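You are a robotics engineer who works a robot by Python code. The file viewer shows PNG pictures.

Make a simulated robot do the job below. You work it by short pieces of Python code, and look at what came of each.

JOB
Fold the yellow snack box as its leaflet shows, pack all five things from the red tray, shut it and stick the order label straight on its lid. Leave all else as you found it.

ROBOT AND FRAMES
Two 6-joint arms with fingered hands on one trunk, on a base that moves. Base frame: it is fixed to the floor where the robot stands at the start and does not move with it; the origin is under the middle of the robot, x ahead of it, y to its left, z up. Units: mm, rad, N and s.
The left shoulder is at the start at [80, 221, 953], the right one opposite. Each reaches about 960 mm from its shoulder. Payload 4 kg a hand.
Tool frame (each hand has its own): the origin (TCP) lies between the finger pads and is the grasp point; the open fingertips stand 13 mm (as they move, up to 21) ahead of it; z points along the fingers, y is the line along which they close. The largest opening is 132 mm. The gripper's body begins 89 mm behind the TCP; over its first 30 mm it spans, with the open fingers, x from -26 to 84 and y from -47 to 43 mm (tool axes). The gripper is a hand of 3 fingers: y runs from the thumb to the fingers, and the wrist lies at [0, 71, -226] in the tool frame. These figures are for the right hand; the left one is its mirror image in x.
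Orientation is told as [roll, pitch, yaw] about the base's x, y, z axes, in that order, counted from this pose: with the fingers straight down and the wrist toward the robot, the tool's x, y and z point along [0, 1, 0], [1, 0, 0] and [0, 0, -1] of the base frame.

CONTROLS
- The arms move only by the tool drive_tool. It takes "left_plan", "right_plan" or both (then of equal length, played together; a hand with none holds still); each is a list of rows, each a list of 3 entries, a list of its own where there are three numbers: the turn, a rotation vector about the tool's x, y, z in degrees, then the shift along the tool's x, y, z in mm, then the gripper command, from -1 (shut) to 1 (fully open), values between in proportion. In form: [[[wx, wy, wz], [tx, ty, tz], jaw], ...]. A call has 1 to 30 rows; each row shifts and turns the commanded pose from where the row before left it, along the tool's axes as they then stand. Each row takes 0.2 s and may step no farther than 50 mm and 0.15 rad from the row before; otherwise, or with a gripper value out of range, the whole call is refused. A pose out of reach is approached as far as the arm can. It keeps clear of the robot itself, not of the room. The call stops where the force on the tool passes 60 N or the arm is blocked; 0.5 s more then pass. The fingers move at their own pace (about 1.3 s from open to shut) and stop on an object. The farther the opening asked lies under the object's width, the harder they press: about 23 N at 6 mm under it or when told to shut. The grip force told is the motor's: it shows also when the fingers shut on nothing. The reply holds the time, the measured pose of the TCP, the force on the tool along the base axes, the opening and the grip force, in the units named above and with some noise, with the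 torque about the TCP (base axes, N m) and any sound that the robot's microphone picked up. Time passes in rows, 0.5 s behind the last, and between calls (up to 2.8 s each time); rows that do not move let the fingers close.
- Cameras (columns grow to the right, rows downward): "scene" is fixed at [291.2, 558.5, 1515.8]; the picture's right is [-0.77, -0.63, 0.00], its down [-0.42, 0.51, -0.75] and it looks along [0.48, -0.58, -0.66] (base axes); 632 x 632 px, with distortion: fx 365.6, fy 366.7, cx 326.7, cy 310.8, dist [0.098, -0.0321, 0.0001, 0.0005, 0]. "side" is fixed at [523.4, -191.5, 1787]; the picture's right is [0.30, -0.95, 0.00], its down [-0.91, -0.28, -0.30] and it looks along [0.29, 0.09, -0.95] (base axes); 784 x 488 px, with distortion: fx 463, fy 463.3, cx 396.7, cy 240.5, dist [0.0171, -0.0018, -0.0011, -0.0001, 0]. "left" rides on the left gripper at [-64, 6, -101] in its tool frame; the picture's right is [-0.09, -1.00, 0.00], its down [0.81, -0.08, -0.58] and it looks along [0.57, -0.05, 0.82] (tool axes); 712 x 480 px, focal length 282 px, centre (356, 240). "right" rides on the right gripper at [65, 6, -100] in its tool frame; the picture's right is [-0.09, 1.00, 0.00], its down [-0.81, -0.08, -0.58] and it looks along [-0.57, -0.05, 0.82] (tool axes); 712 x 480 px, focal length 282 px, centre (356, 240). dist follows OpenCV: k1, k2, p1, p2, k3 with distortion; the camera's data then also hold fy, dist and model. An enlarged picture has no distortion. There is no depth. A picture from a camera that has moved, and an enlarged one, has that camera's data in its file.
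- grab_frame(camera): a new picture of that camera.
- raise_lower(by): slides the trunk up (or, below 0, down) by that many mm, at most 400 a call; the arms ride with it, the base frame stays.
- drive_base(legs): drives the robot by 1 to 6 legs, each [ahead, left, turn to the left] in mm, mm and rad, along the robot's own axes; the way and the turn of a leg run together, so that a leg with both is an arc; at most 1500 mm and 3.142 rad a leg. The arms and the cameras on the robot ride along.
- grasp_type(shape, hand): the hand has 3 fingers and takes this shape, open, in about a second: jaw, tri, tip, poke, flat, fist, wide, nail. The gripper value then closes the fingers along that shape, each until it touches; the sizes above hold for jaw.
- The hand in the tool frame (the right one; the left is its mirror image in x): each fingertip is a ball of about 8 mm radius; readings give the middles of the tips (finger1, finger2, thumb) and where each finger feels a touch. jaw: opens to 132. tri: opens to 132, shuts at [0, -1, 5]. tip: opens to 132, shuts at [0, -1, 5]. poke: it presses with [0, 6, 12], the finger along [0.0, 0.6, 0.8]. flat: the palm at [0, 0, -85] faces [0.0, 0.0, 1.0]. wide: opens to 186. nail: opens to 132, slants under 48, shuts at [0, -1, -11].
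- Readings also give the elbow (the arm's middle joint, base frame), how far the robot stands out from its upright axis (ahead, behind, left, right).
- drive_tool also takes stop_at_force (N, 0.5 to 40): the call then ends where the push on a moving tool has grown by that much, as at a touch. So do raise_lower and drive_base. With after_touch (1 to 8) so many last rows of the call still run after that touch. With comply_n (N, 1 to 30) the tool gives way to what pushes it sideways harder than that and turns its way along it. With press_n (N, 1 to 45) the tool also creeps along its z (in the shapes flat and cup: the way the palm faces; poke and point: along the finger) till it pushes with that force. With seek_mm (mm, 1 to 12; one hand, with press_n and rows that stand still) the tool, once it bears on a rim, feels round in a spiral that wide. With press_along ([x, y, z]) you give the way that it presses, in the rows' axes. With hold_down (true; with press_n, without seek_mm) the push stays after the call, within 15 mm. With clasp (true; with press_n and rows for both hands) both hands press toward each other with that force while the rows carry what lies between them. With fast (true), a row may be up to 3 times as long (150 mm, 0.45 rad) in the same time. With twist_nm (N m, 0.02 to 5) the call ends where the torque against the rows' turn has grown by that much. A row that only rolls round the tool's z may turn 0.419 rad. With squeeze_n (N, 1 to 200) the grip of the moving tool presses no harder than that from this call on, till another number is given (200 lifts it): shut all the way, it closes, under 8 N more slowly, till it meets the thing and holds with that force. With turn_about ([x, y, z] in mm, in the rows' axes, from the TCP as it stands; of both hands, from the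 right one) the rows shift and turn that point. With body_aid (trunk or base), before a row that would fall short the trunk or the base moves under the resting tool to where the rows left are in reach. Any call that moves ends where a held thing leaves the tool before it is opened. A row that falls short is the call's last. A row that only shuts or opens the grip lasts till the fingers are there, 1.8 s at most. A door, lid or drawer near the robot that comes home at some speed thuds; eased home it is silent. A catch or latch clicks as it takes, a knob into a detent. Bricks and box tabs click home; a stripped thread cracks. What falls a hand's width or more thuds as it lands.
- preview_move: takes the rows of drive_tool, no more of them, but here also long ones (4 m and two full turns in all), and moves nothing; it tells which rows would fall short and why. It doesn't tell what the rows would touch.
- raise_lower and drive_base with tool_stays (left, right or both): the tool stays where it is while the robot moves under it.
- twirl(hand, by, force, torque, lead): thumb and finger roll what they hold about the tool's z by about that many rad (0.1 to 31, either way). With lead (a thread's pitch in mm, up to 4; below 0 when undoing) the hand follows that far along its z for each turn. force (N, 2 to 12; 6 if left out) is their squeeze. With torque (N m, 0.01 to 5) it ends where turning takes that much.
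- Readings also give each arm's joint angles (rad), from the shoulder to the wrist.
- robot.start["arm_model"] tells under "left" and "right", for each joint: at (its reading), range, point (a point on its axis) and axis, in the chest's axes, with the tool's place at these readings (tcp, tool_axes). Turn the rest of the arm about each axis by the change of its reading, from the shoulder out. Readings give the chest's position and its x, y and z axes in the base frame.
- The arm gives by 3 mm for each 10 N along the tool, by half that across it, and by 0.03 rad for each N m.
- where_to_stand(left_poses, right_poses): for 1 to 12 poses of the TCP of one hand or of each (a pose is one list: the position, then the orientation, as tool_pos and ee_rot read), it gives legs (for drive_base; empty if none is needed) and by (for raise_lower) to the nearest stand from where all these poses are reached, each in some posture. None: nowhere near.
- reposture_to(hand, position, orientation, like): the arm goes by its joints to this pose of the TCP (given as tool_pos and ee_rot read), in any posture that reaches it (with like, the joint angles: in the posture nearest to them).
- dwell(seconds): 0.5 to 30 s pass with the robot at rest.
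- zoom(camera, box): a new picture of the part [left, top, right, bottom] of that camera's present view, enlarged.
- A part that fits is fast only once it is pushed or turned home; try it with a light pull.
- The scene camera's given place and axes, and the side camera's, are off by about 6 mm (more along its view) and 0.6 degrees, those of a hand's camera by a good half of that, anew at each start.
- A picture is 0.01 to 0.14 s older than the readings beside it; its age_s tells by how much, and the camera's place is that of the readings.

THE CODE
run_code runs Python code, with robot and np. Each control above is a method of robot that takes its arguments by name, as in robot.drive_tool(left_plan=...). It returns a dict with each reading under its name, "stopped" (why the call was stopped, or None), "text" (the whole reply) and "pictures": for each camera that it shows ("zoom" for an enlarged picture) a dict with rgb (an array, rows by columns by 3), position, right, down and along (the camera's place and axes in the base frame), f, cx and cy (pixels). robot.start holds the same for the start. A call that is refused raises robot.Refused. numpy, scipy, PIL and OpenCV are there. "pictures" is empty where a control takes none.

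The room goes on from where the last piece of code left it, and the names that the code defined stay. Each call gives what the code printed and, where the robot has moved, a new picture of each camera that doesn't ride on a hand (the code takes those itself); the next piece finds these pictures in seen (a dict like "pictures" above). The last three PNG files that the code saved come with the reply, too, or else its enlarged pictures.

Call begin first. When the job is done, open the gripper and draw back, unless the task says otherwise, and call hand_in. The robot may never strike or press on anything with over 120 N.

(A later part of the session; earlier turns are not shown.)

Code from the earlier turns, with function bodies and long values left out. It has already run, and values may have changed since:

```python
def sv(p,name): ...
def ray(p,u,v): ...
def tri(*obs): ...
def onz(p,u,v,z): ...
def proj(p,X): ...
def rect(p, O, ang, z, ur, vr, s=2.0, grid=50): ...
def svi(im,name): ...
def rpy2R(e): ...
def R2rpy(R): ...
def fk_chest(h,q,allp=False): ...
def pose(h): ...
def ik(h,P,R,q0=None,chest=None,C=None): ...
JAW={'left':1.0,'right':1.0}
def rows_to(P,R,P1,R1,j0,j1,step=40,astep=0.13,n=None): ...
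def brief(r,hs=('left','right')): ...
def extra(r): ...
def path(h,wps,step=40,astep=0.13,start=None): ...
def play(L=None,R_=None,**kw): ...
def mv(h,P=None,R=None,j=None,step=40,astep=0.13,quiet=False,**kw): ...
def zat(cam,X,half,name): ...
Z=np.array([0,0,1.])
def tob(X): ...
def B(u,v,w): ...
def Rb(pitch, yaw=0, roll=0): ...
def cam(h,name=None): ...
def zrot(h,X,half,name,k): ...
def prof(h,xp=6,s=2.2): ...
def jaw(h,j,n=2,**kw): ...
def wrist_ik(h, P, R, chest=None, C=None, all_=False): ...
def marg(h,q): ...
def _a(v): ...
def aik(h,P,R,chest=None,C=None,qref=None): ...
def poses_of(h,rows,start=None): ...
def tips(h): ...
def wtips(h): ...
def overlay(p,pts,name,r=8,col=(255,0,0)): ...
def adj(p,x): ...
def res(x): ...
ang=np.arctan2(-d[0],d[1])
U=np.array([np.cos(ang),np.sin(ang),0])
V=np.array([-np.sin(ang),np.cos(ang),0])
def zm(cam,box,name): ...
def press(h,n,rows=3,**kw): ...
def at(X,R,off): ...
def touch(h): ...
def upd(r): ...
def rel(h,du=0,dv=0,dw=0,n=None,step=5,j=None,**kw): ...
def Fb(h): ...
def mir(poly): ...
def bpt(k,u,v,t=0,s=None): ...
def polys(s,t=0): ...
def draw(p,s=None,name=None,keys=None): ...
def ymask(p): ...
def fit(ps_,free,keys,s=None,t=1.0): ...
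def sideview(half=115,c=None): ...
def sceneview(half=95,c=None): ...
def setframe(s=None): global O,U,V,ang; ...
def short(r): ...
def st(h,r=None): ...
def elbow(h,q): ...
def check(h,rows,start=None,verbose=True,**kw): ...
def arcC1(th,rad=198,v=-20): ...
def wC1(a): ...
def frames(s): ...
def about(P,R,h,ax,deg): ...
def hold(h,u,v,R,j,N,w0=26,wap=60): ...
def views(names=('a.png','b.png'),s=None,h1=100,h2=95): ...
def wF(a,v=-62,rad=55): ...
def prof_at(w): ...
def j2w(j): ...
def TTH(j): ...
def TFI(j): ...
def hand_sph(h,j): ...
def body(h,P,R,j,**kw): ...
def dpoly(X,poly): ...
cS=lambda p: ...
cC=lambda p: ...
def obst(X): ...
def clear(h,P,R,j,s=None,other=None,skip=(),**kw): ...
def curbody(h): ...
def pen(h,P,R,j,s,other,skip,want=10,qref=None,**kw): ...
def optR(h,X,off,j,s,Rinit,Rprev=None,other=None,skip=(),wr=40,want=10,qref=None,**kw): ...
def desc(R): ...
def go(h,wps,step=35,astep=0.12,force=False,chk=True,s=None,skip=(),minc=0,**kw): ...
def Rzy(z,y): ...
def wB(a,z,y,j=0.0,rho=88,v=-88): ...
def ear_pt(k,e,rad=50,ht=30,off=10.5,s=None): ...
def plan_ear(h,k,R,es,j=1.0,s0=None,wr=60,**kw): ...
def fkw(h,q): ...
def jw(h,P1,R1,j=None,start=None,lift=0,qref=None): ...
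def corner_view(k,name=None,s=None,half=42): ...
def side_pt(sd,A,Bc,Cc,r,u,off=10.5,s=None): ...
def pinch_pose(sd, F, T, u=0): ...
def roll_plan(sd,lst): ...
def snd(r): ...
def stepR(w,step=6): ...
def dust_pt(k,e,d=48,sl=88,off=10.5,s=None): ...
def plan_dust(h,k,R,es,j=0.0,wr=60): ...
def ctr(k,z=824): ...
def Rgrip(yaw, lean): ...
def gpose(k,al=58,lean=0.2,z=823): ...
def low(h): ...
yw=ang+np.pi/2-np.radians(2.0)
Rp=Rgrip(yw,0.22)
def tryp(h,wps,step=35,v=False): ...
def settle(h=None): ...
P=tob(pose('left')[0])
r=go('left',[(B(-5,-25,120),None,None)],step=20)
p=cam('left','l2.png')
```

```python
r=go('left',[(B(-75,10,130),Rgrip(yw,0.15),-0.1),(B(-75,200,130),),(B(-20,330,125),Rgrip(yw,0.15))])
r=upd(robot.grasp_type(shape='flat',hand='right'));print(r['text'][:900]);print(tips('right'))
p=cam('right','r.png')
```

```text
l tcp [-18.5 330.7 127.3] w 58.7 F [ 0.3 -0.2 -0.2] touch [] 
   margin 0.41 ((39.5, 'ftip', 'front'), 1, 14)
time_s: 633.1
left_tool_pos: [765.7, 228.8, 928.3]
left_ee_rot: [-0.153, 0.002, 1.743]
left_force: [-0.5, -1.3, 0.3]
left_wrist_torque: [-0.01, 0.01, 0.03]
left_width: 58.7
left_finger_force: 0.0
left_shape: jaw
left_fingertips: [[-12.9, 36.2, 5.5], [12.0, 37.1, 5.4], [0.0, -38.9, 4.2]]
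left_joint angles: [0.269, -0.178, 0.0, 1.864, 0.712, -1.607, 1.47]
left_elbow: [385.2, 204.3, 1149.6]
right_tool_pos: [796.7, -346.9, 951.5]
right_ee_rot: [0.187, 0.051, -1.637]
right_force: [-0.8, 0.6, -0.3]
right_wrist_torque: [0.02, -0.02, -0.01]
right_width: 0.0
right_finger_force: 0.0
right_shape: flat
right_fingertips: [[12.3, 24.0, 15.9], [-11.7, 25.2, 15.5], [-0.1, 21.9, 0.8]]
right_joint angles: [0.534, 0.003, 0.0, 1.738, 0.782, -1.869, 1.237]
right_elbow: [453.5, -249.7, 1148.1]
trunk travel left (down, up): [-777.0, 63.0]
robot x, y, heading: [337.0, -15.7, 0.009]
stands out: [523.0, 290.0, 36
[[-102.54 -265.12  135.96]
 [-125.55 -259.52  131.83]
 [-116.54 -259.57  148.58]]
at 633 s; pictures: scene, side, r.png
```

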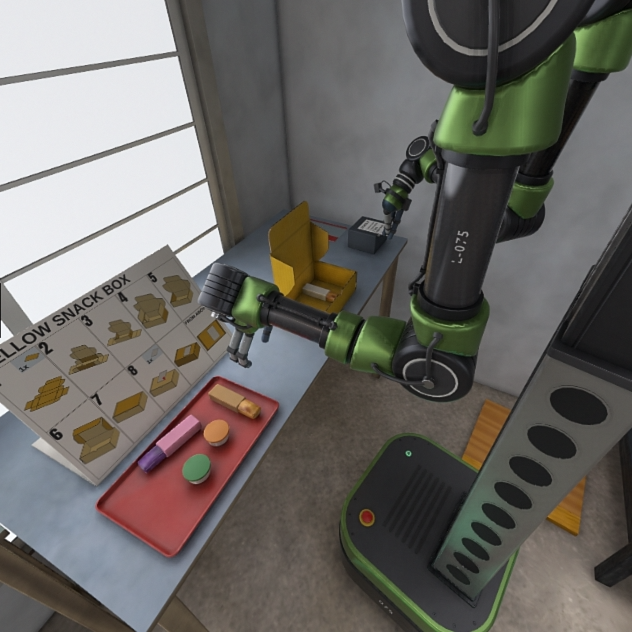

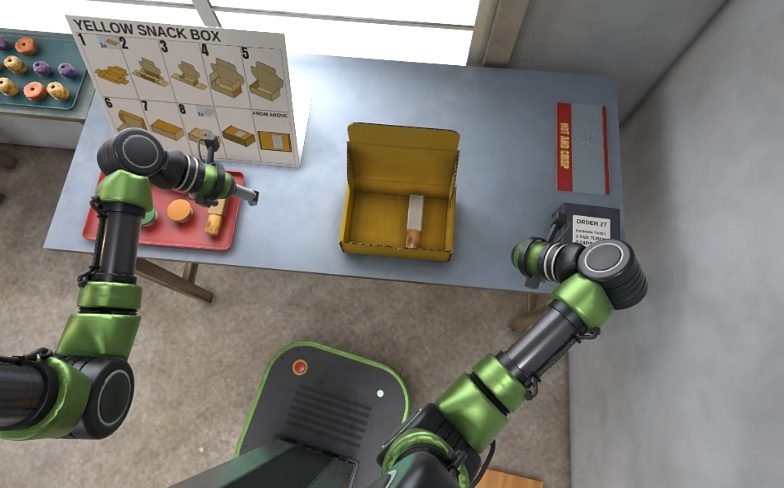

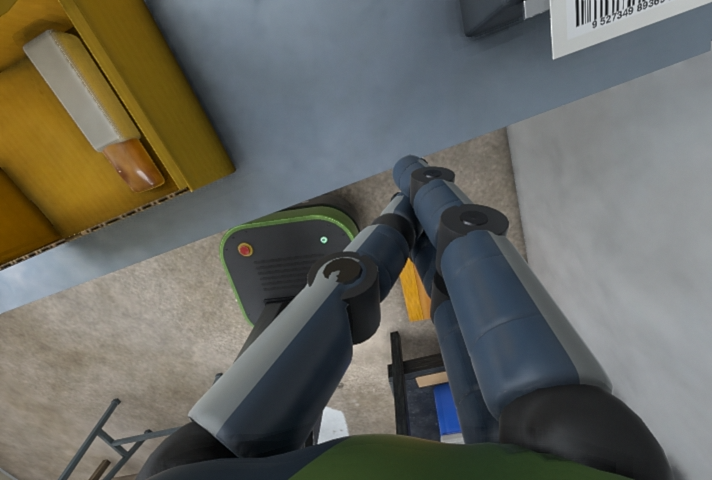

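```python
Rf=Rgrip(ang-np.pi/2,-0.2);print(Rf[:,2]@U,Rf[:,1]@V)
JAW['right']=1.0
def gof(h,wps,step=35,jm=-1,minc=2,skip=(),**kw):
    # hand in flat shape: model it as shut jaw, ignoring the digits
    rows=path(h,wps,step,0.12);m=check(h,rows,verbose=False);oth=curbody('left' if h=='right' else 'right');wc=(999,)
    sk=tuple(skip)+tuple((a,'*') for a in('ftip','fmid','fprox','ttip','tmid','tprox'))
    for i,(P,R,j) in enumerate(poses_of(h,rows)):
        c=clear(h,P,R,jm,other=oth,skip=sk)[0]
        if c[0]<wc[0]: wc=c+(i,)
    if m<0.01 or wc[0]<minc: check(h,rows);raise Exception(f'not run {m} {wc}')
    r=play(*((rows,None) if h=='left' else (None,rows)),**kw);st(h,r);print('   margin %.2f'%m,wc);return r
print(set(hand_sph('right',-1)[0]))
for v,w in [(25,120),(25,30),(0,30),(-31,30),(-31,80),(-10,130)]:
    print(v,w,[c for c in clear('right',B(0,v,w),Rf,-1) if c[1] not in('ftip','fmid','fprox','ttip','tmid','tprox')][:3],aik('right',B(0,v,w),Rf).round(2))
```

```text
0.19866933079506127 -1.0
{'cam', 'fmid', 'tmid', 'tprox', 'palm', 'flange', 'fprox', 'wrist', 'ttip', 'ftip'}
25 120 [(12.3, 'cam', 'tuck'), (19.1, 'cam', 'lid'), (51.9, 'palm', 'dL')] [-0.21  0.08  0.    1.56  0.7  -1.47  1.49]
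25 30 [(9.9, 'cam', 'lid'), (35.9, 'palm', 'dL'), (41.8, 'wrist', 'dR')] [-0.21  0.13  0.    1.23  0.74 -1.26  1.3 ]
0 30 [(9.9, 'cam', 'lid'), (30.6, 'wrist', 'dR'), (44.8, 'flange', 'dR')] [-0.15  0.13  0.    1.23  0.74 -1.3   1.26]
-31 30 [(9.9, 'cam', 'lid'), (25.1, 'wrist', 'dR'), (26.5, 'flange', 'dR')] [-0.08  0.14  0.    1.22  0.74 -1.35  1.2 ]
-31 80 [(11.2, 'cam', 'lid'), (16.5, 'cam', 'tuck'), (35.4, 'palm', 'dR')] [-0.08  0.1   0.    1.42  0.72 -1.47  1.31]
-10 130 [(12.5, 'cam', 'tuck'), (25.8, 'cam', 'lid'), (56.0, 'palm', 'tuck')] [-0.13  0.09  0.    1.58  0.71 -1.55  1.45]
at 633 s; pictures: none, as the robot has not moved
```

```python
r=gof('right',[(B(-75,-150,140),Rf,1.0),(B(-70,22,140),),(B(-2,22,125),),(B(-1,22,60),)])
settle('right')
r=mv('right',B(0,22,31.5),Rf,step=4,stop_at_force=2,quiet=True);st('right',r);print(low('right'))
p=cam('right','r.png')
```

```text
r tcp [-2.2 19.8 60.8] w 0.0 F [ 0.  -0.3  0.1] touch [] 
   margin 0.15 (11.7, 'cam', 'lid', 11)
r tcp [-2.2 19.2 60.5] w 0.0 F [ 0.6 -0.4 -0.3] touch [] 
r tcp [ 1.8 24.8 32.5] w 0.0 F [0.7 0.3 0. ] touch [] 
[[16.9, -0.2, 19.8], [-6.2, -1.4, 15.3], [2.0, 1.9, 31.9]]
at 639 s; pictures: scene, side, r.png
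```

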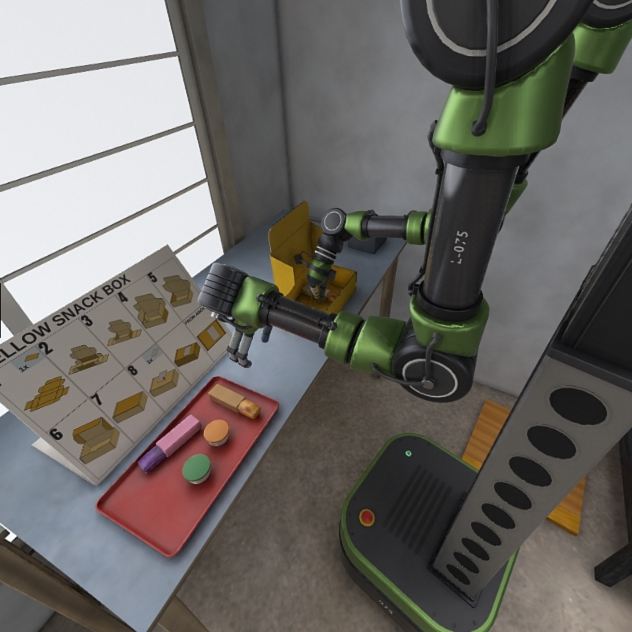

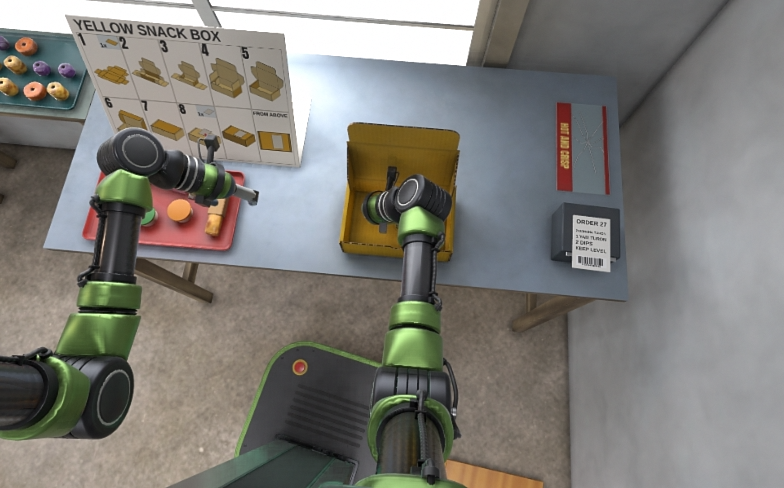

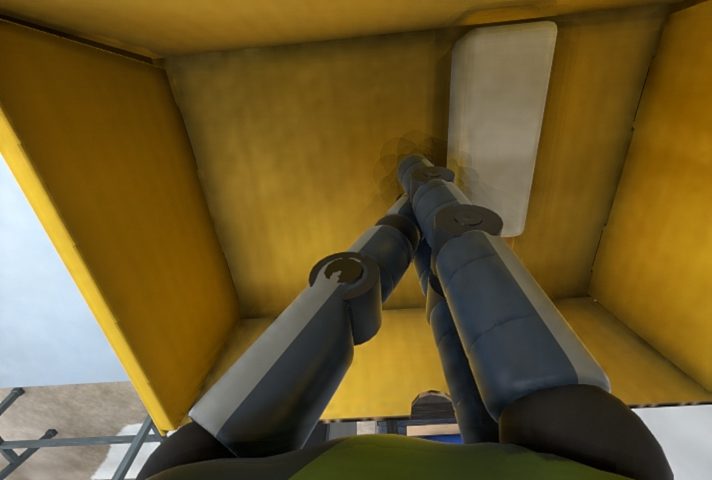

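```python
r=rel('right',du=-2,dv=-8,dw=-1.5,step=4,stop_at_force=3);st('right',r)
r=rel('right',dv=-36,step=4,stop_at_force=3);st('right',r);print(low('right'))
p=cam('right','r.png')
```

```text
r tcp [-2.5 14.8 30.3] w 0.0 F [-0.   0.3  0.2] touch [] 
r tcp [  0.3 -20.1  28.9] w 0.0 F [-0.1  0.1  0.1] touch [] 
[[15.4, -45.0, 16.2], [-8.0, -45.8, 10.7], [0.5, -43.0, 28.3]]
at 642 s; pictures: scene, side, r.png
```

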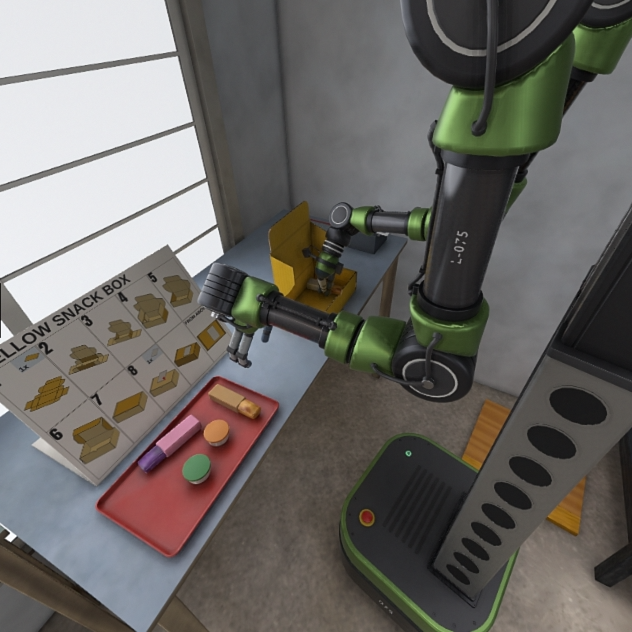

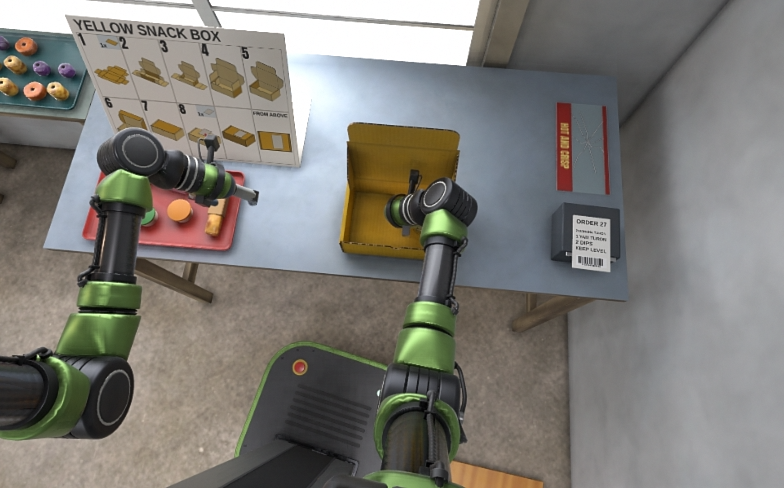

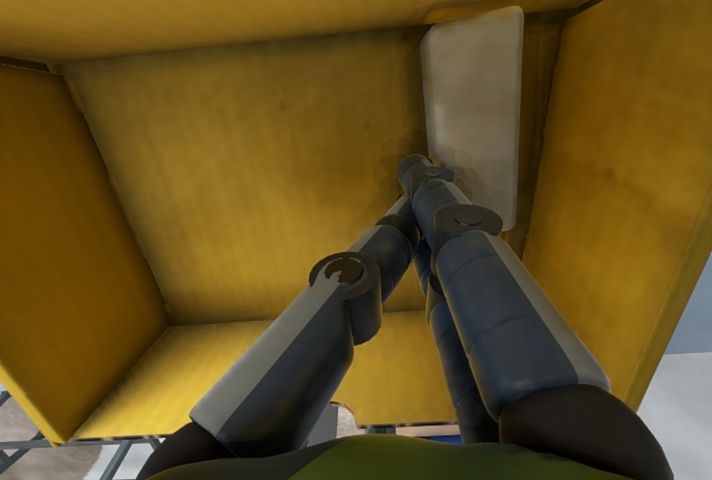

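```python
for nm,px,w in [('wall far',(562,30),3),('wall near',(522,260),3),('roll fr',(523,12),23),('roll nr',(516,226),23),('roll fl',(436,27),25),('roll fl bottom',(421,45),3),('Lwall far',(62,68),3),('Lwall near',(168,325),3),('back',(300,42),3),('front',(400,312),3)]:
    print(nm,tob(onz(p,*px,801+w)).round(1))
```

```text
wall far [  68.4 -107.8    3. ]
wall near [ -34.4 -106.8    3. ]
roll fr [ 71. -82.  23.]
roll nr [ -5.7 -89.9  23. ]
roll fl [ 69.2 -53.   25. ]
roll fl bottom [ 68.6 -52.4   3. ]
Lwall far [74.5 98.7  3. ]
Lwall near [-62.5 102.6   3. ]
back [74.2 -3.6  3. ]
front [-63.8 -40.2   3. ]
at 642 s; pictures: none, as the robot has not moved
```

```python
Rf2=Rgrip(ang-np.pi/2,-0.33)
r=gof('right',[(B(0,-14,32),None,1.0),(B(14,-14,30.5),Rf2)],step=8)
settle('right');print(low('right'))
r=rel('right',dv=-13.5,step=3,stop_at_force=3);st('right',r);print(low('right'))
p=cam('right','r.png')
```

```text
r tcp [ 14.2 -13.6  30.9] w 0.0 F [ 0.2 -0.1 -0.1] touch [] 
   margin 0.68 (10.0, 'cam', 'lid', 0)
r tcp [ 14.2 -13.4  31. ] w 0.0 F [0.6 0.3 0.6] touch [] 
[[31.0, -38.3, 20.3], [8.5, -39.1, 11.8], [14.6, -36.3, 30.4]]
r tcp [ 12.6 -26.7  32.1] w 0.0 F [0.4 0.1 0.7] touch [] 
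[[29.3, -51.6, 21.3], [6.8, -52.4, 12.8], [12.9, -49.6, 31.4]]
at 645 s; pictures: scene, side, r.png
```

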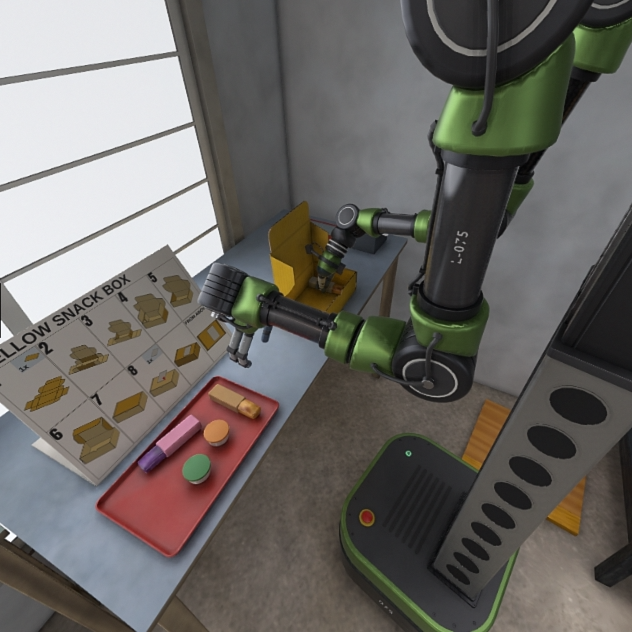

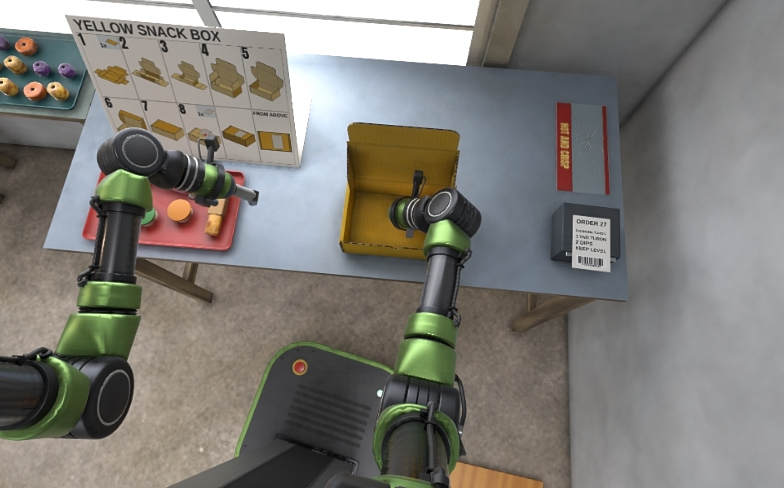

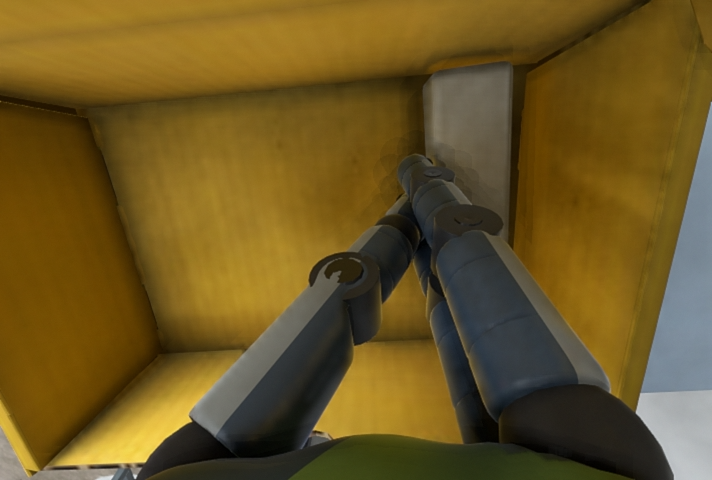

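```python
r=gof('right',[(B(8,-18,36),None,1.0),(B(-2,-15,70),Rf),(B(-5,-20,115),)],step=20)
settle('right')
p=cam('right','r.png')
r=gof('right',[(B(-70,-40,140),Rf,1.0),(B(-100,-230,150),)])
p1,p2=views(('a.png','b.png'))
```

```text
r tcp [ -5.8 -21.2 114.3] w 0.0 F [-0.7  0.4  0.5] touch [] 
   margin 0.47 (13.0, 'cam', 'lid', 2)
r tcp [ -5.7 -21.3 114.4] w 0.0 F [-0.1 -0.4 -0.6] touch [] 
r tcp [ -99.7 -228.1  150.1] w 0.0 F [-0.2 -0.1 -0.4] touch [] 
   margin 0.02 (39.3, 'cam', 'tuck', 0)
at 650 s; pictures: scene, side, r.png, a.png, b.png
```

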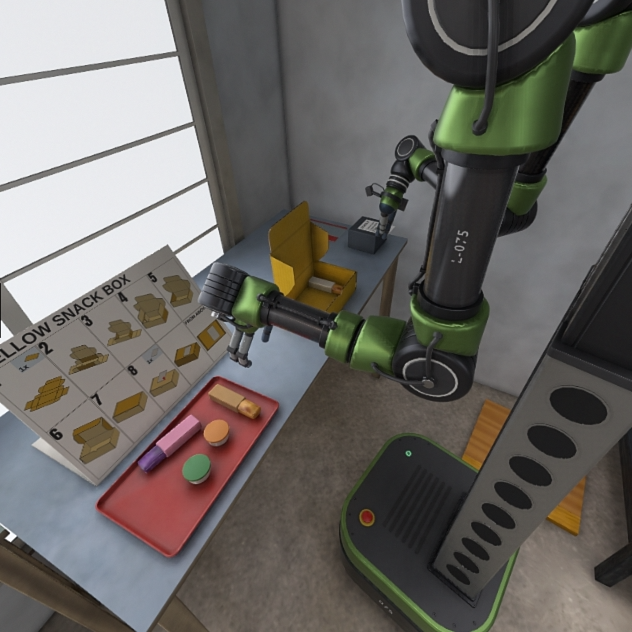

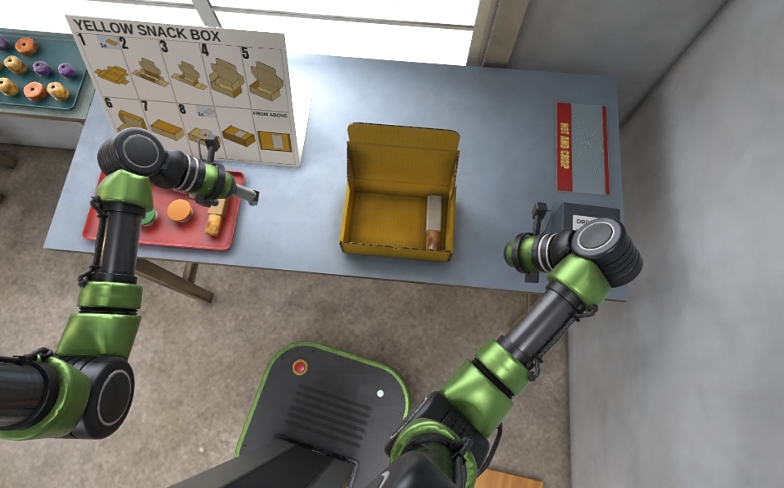

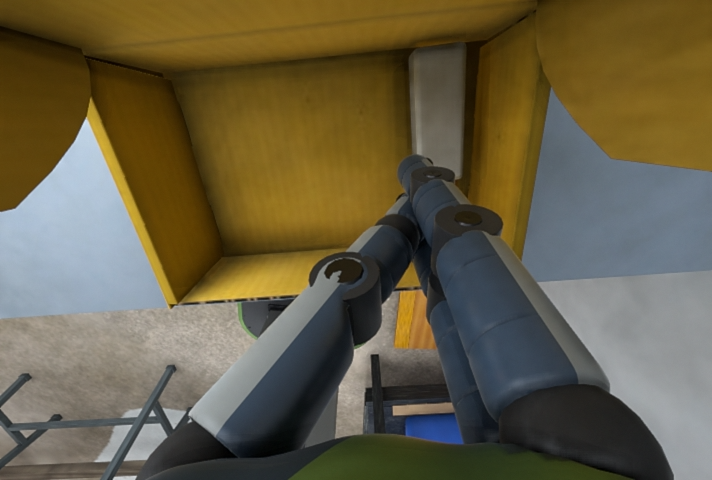

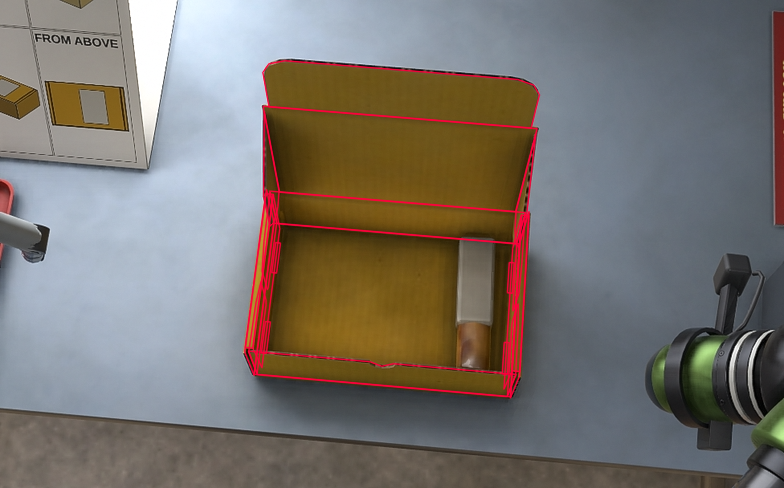

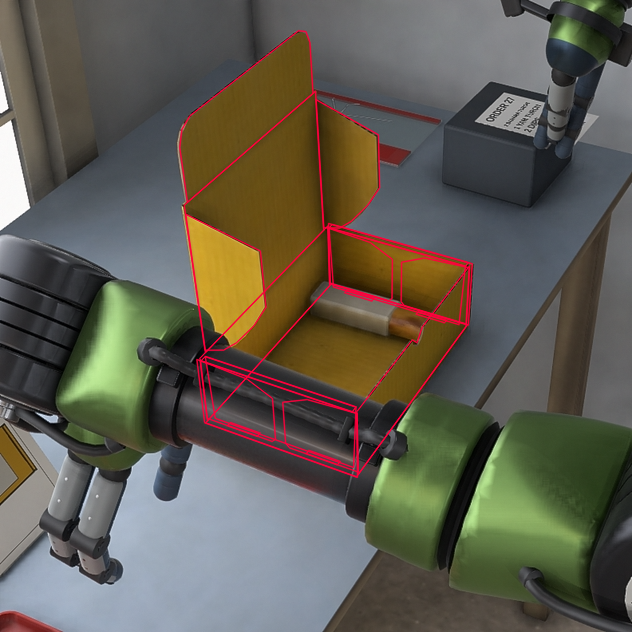

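```python
G,R=gpose('pink');ywp=np.radians(181.7);Rk=Rgrip(ywp,0.2)
G=G-9*V
print(tob(G))
tryp('left',[(B(-10,400,110),Rgrip(np.radians(140),0.15),-0.15),(G+np.array([0,0,75]),Rk),(G+np.array([0,0,0]),Rk)],v=True)
```

```text
[ 52.69 535.92  22.  ]
0 [-17. 342. 125.] [ 0.29 -0.19  0.    1.87  0.7  -1.54  1.54] [  47.  211. -375.] (109.8, 'ftip', 'table')
2 [-14. 365. 119.] [ 0.34 -0.21  0.    1.87  0.67 -1.41  1.67] [  38.  207. -374.] (104.0, 'ftip', 'table')
4 [-11. 388. 113.] [ 0.37 -0.23  0.    1.87  0.62 -1.28  1.82] [  31.  203. -373.] (98.2, 'ftip', 'table')
6 [ -1. 419. 108.] [ 0.42 -0.22  0.    1.85  0.55 -1.17  1.97] [  37.  202. -374.] (93.4, 'ftip', 'table')
8 [ 17. 458. 104.] [ 0.47 -0.18  0.    1.8   0.47 -1.08  2.1 ] [  53.  208. -376.] (89.6, 'ftip', 'table')
10 [ 35. 497. 101.] [ 0.51 -0.12  0.    1.73  0.37 -0.99  2.27] [  72.  218. -376.] (85.3, 'ttip', 'leaflet')
12 [ 53. 536.  97.] [ 0.55 -0.05  0.    1.64  0.24 -0.91  2.46] [  95.  231. -376.] (66.2, 'tprox', 'leaflet')
14 [ 53. 536.  47.] [ 0.55 -0.03  0.    1.47  0.28 -0.77  2.41] [ 102.  235. -375.] (31.7, 'ftip', 'table')
16 marg 0.46 elbow 207 (6.7, 'ftip', 'table', 15) every row is in reach
at 650 s; pictures: scene, side
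```

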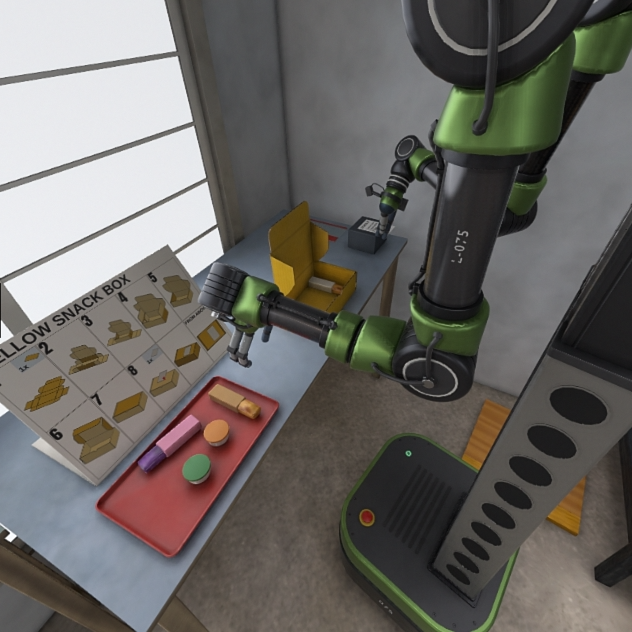

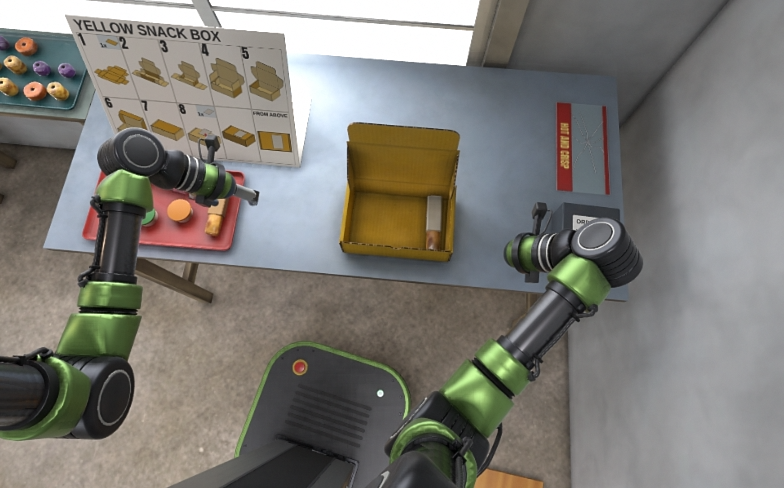

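```python
r=go('left',[(B(-10,400,110),Rgrip(np.radians(140),0.15),-0.2),(G+np.array([0,0,50]),Rk)])
settle('left')
p=cam('left','l.png')
```

```text
l tcp [ 51.2 537.   70.7] w 53.0 F [-0.6 -0.2  0.2] touch [] 
   margin 0.46 ((54.2, 'tprox', 'leaflet'), 12, 13)
l tcp [ 51.1 536.7  70.6] w 53.0 F [-0.3  0.4  0.1] touch []
at 654 s; pictures: scene, side, l.png
```

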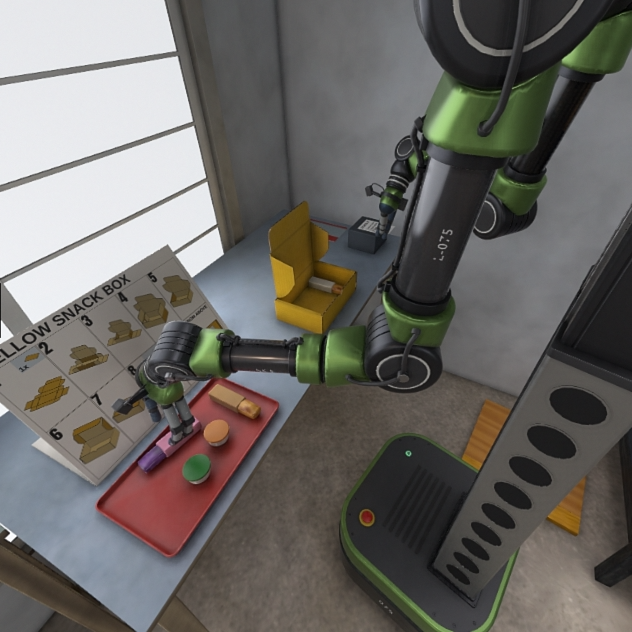

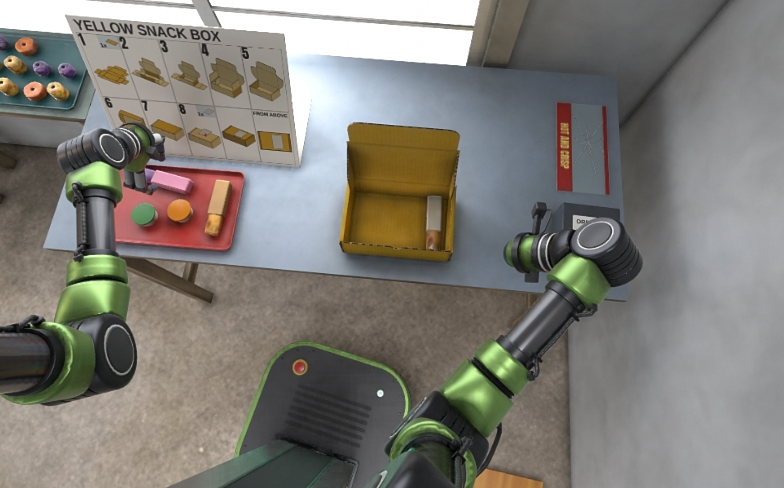

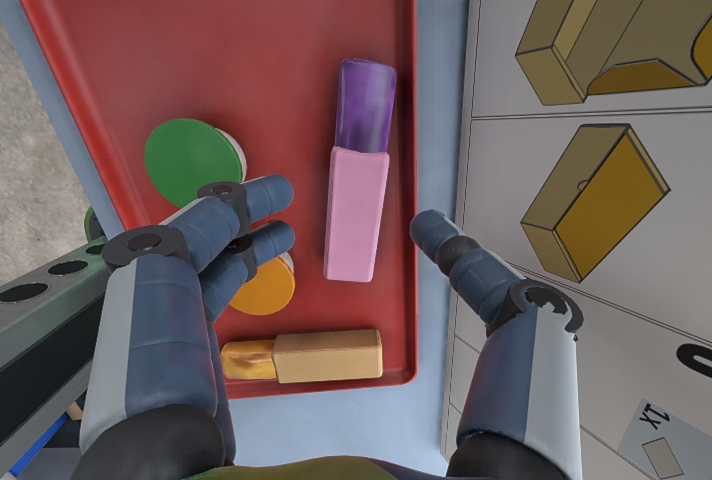

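```python
P,R=pose('left');ey=R[:,1].copy();ey[2]=0;ey/=np.linalg.norm(ey);ea=np.cross(ey,Z)   # ea: toward the camera side
def loc(p,px,z):
    X=onz(p,*px,z);d=X-P;return np.array([d@ea,d@ey]).round(1)
print(ea,ey)
for nm,px,z in [('end L',(340,60),820),('end R',(396,66),820),('sl far L',(331,148),822),('sl far R',(389,153),822),('sl near L',(324,278),815),('sl near R',(372,281),822),('rim in',(412,170),812),('rim out',(417,170),812),('rim in',(412,260),812),('rim out',(417,260),812),('orange',(295,285),824),('green',(240,170),824)]:
    print(nm,loc(p,px,z))
pk=p
pz=zm('left',[280,130,460,300],'z1.png')
```

```text
[-0.04  1.    0.  ] [-1.   -0.04  0.  ]
end L [66.5 12.5]
end R [ 66.6 -15.5]
sl far L [24.8 14.5]
sl far R [ 25.1 -17.5]
sl near L [-62.3  14.8]
sl near R [-57.7 -17.7]
rim in [ 15.5 -34.2]
rim out [ 15.8 -37.2]
rim in [-44.8 -44.7]
rim out [-44.5 -48.2]
orange [-63.7  33.1]
green [ 8.8 63.7]
at 654 s; pictures: z1.png
```

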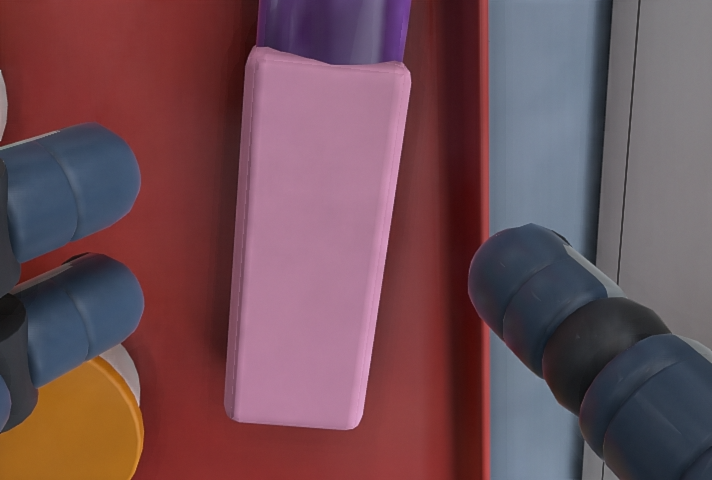

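```python
T=P+1.0*ey+0*ea
r=mv('left',np.r_[T[:2],845],Rk,-0.36,step=6,quiet=True);settle('left')
p=cam('left','l.png');P,R=pose('left')
d=T-P;print('off',d@ea,d@ey)
r=mv('left',np.r_[T[:2],821.5],None,step=2.5,stop_at_force=2,quiet=True);st('left',r);d=T-pose('left')[0];print('off',d@ea,d@ey)
p=cam('left','l2.png')
```

```text
l tcp [ 52.4 536.5  45.6] w 41.5 F [0.6 1.2 0.8] touch [] 
off -0.05237322229358266 2.302788181396577
l tcp [ 48.7 536.1  20.7] w 41.6 F [ 0.3 -1.1 -0.3] touch [None, [17.4, 529.2, 2.9], None] 
off 1.0151192981093922 -1.338703232692433
at 658 s; pictures: scene, side, l.png, l2.png
```

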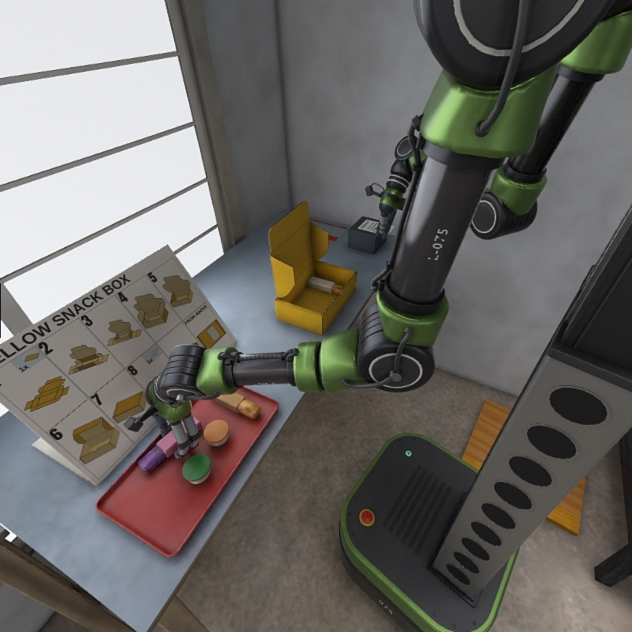

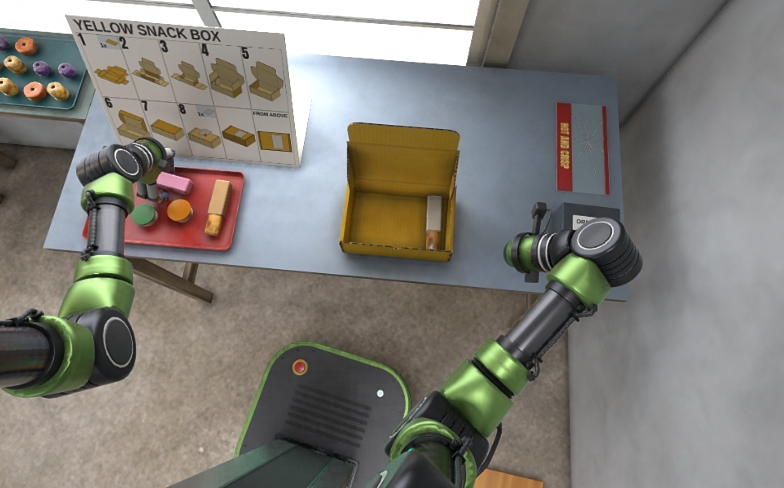

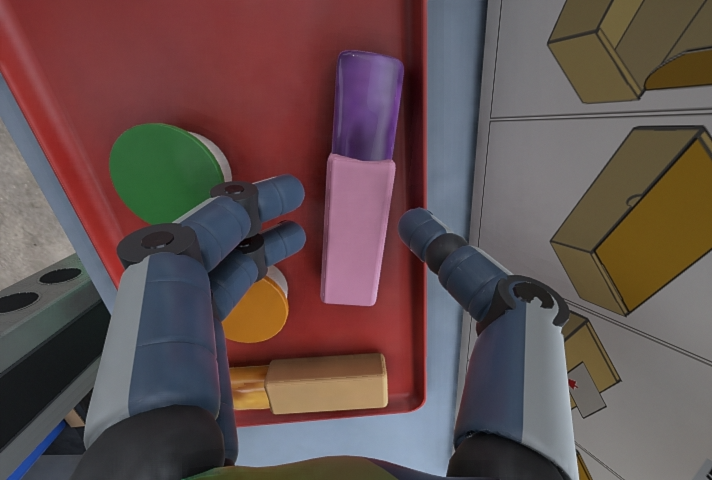

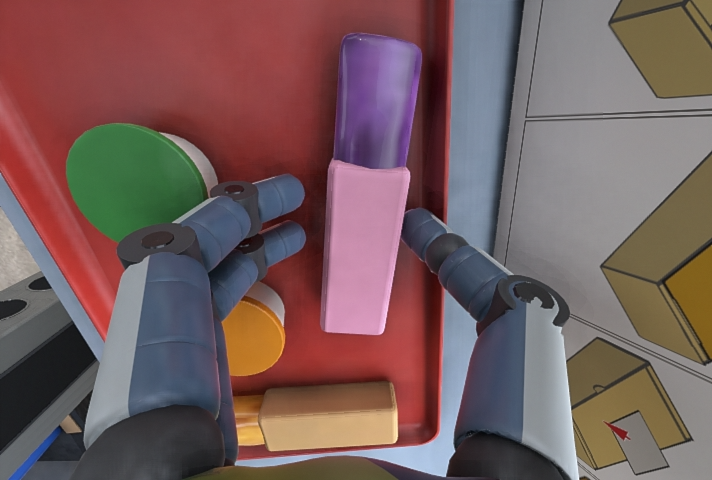

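```python
d=-3*ey
r=rel('left',du=d@U,dv=d@V,dw=1.3,n=3,j=-0.47,squeeze_n=10);st('left',r)
r=jaw('left',-1,3);st('left',r);gz=pose('left')[0][2]
r=rel('left',dw=40,step=8);st('left',r)
settle('left')
p=cam('left','l.png')
```

```text
l tcp [ 50.5 536.   21.2] w 33.7 F [-0.   0.8  0.2] touch [] 
l tcp [ 50.7 536.4  21.3] w 28.6 F [0.7 0.1 0. ] touch [[35.9, 551.4, 18.9], [31.9, 529.5, 14.1], [66.5, 533.5, 17.8]] 
l tcp [ 50.4 535.6  61. ] w 28.5 F [ 0.2  0.2 -0.2] touch [[35.8, 551.5, 58.7], [32.3, 528.9, 54.1], [66.2, 533.2, 56.1]] 
l tcp [ 50.5 535.6  61.2] w 28.5 F [-0.6  0.2 -0.6] touch [[36.0, 551.7, 58.9], [32.0, 529.1, 54.0], [66.4, 533.6, 57.4]]
at 663 s; pictures: scene, side, l.png
```

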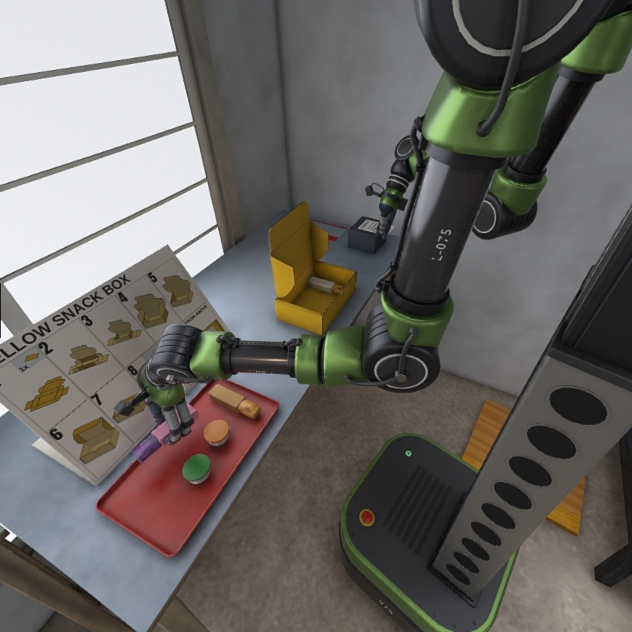

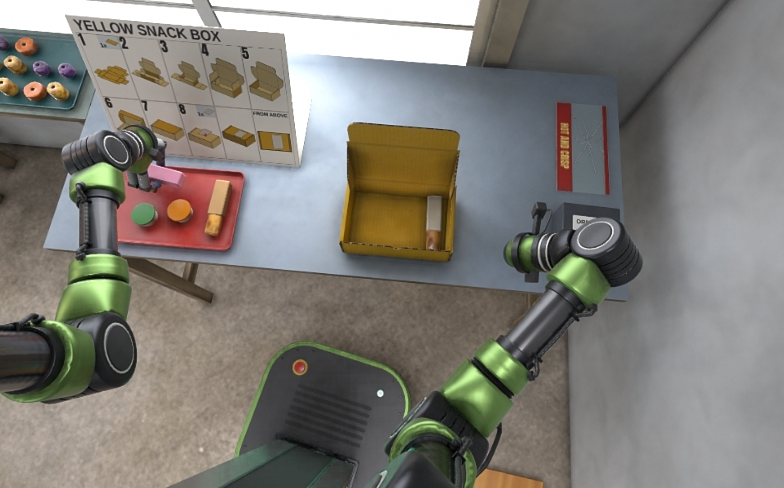

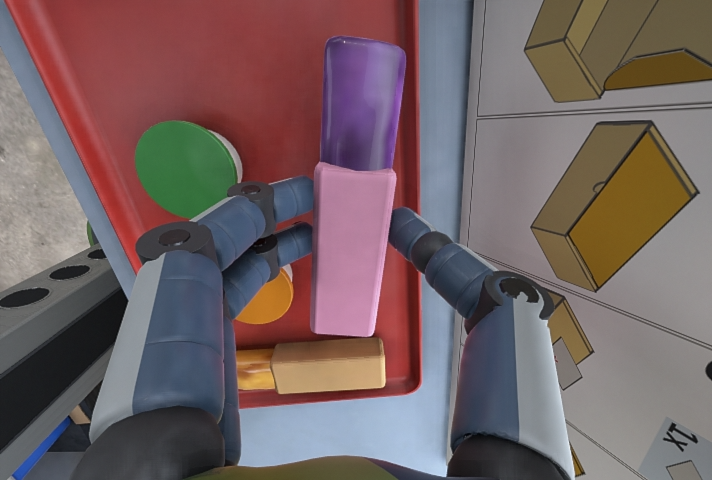

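```python
P,R=pose('left');ey=R[:,1].copy();ey[2]=0;ey/=np.linalg.norm(ey);ea=np.cross(ey,Z)
zt=P[2]+2.5
for nm,px in [('far',(365,40)),('near',(343,335)),('fl',(315,166)),('fr',(396,171)),('nl',(311,331)),('nr',(375,335))]:
    print(nm,loc(p,px,zt-1.5))
yw=ang+np.pi/2
tryp('left',[(B(25,510,95),Rk,-1),(B(0,330,115),Rgrip(yw,0.15)),(B(-80,200,130),),(B(-80,10,130),),(B(-30,-19,125),Rgrip(yw,0.2)),(B(-2,-19,115),Rgrip(yw,0.2))])
```

```text
far [67.3  1.3]
near [-57.6  -0.4]
fl [25.  16.4]
fr [ 25.9 -15.2]
nl [-56.3  15.8]
nr [-56.3 -16.6]
28 marg 0.45 elbow 218 (14.2, 'cam', 'tuck', 27) every row is in reach
at 663 s; pictures: scene, side
```

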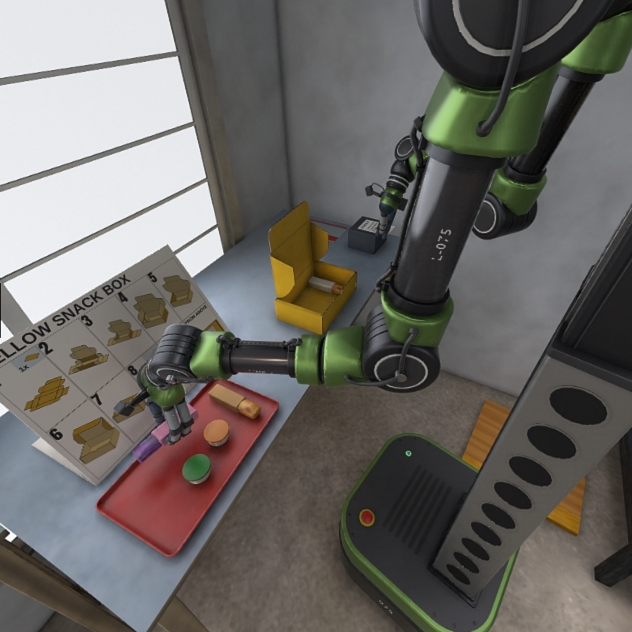

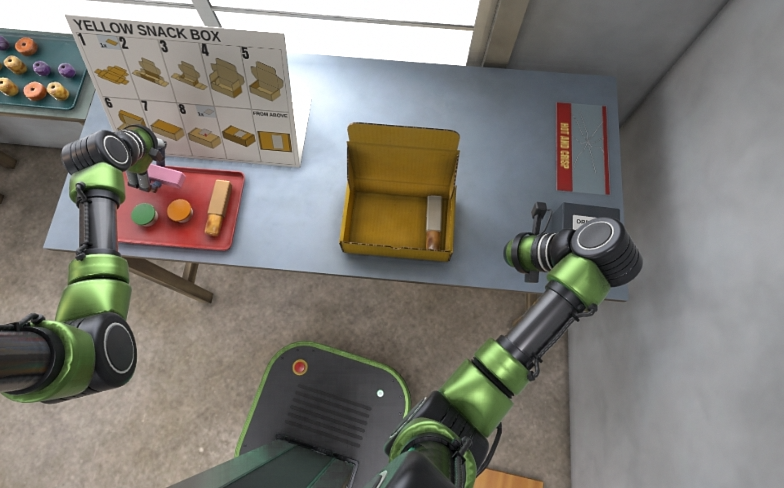

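```python
Rp=Rgrip(yw,0.2)
r=go('left',[(B(25,510,95),Rk,-1),(B(0,330,115),Rgrip(yw,0.15)),(B(-80,200,130),),(B(-80,10,130),),(B(-30,-19,125),Rp),(B(-4,-19,115),Rp)])
settle('left')
r=go('left',[(B(-4,-19,95),Rp),(B(-3,-19,55),)],step=12)
settle('left')
p=cam('left','l.png')
```

```text
l tcp [ -3.7 -22.  117.4] w 29.0 F [-0.1 -0.1 -0.4] touch [[8.6, -6.1, 115.2], [-14.6, -6.3, 110.0], [-2.8, -39.3, 113.2]] 
   margin 0.45 ((16.2, 'cam', 'tuck'), 27, 28)
l tcp [ -2.9 -20.9 116.4] w 29.0 F [-1.2 -0.2 -0.6] touch [[9.9, -3.8, 113.6], [-12.2, -5.1, 109.8], [-1.4, -38.0, 112.9]] 
l tcp [ -3.2 -15.8  55.8] w 29.3 F [-0.6 -0.2 -0.5] touch [[9.4, 1.3, 53.2], [-13.5, 0.2, 49.4], [-2.6, -33.2, 51.7]] 
   margin 0.83 ((13.6, 'cam', 'lid'), 5, 6)
l tcp [ -3.4 -15.8  55.8] w 29.3 F [-0.1  0.  -0.7] touch [[8.9, 1.5, 52.8], [-13.4, 0.1, 48.7], [-2.5, -32.9, 52.7]]
at 672 s; pictures: scene, side, l.png
```

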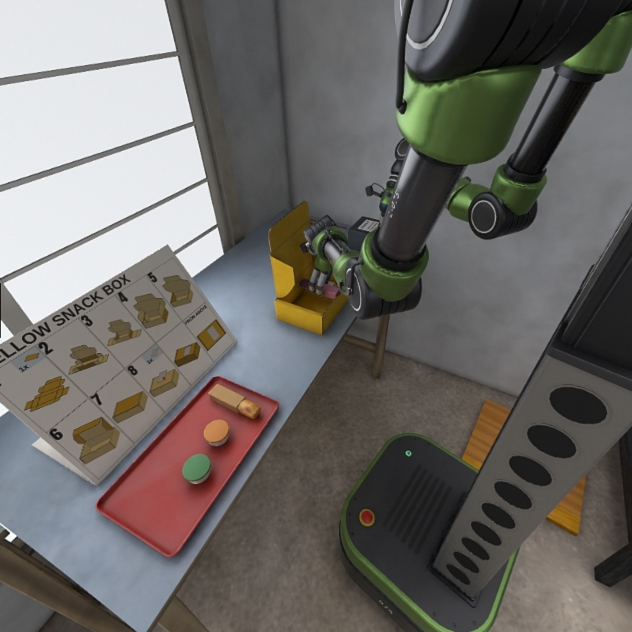

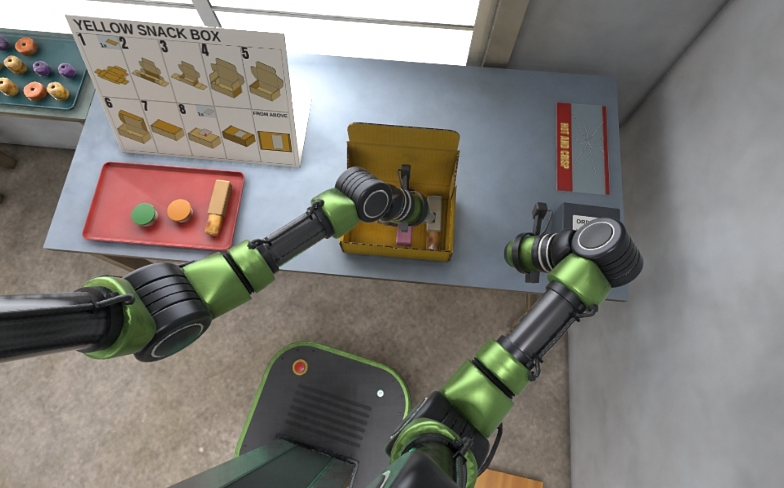

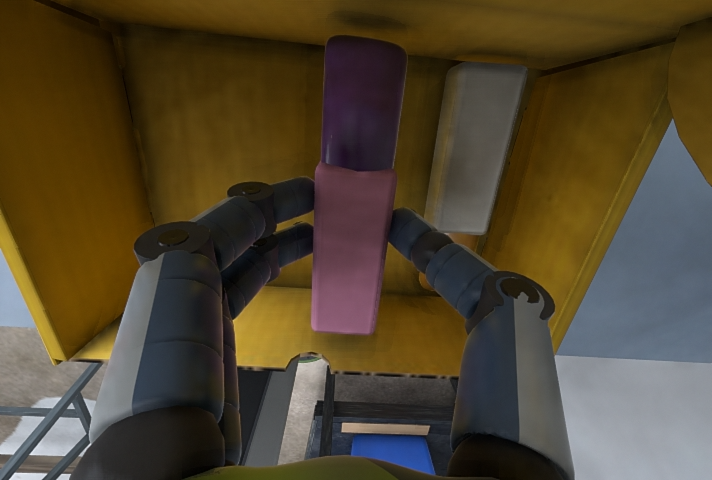

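```python
r=rel('left',du=2,dv=-1,dw=-26,step=5,stop_at_force=2);st('left',r)
r=rel('left',dw=-14,step=1.5,stop_at_force=1.5);st('left',r)
r=jaw('left',-0.42,3);st('left',r)
p=cam('left','l.png')
r=rel('left',du=-1,dv=0,dw=30,step=8);st('left',r)
r=go('left',[(B(-6,-15,118),None,None)],step=20);settle()
p=cam('left','l2.png');pl=p
r=go('left',[(B(-75,10,130),Rgrip(yw,0.15),0.1),(B(-75,200,130),),(B(-20,330,125),Rgrip(yw,0.15))])
```

```text
l tcp [ -2.1 -19.   29.5] w 29.3 F [-0.9  0.3 -0.2] touch [[10.7, -2.2, 26.7], [-12.8, -3.0, 21.9], [-1.1, -36.1, 25.6]] 
l tcp [ -1.7 -18.4  19.9] w 29.4 F [-0.6 -0.4 -0.2] touch [[10.7, -3.1, 17.5], [-10.8, -2.4, 12.4], [-1.4, -35.7, 16.2]] stopped in row 10 (left hand): the force on the tool changed by as muc
l tcp [ -1.9 -18.3  19.9] w 37.6 F [-0.2  1.   0.4] touch [] 
l tcp [ -3.3 -19.2  49.4] w 37.7 F [-0.3  0.5 -0.2] touch [] 
l tcp [ -5.2 -14.1 115.3] w 37.7 F [0.1 0.7 0.5] touch [] 
   margin 0.82 ((15.3, 'cam', 'lid'), 0, 4)
l tcp [-22.1 328.9 130.5] w 72.1 F [ 0.1  0.2 -0.4] touch [] 
   margin 0.43 ((38.5, 'ftip', 'front'), 1, 14)
at 684 s; pictures: scene, side, l.png, l2.png
```

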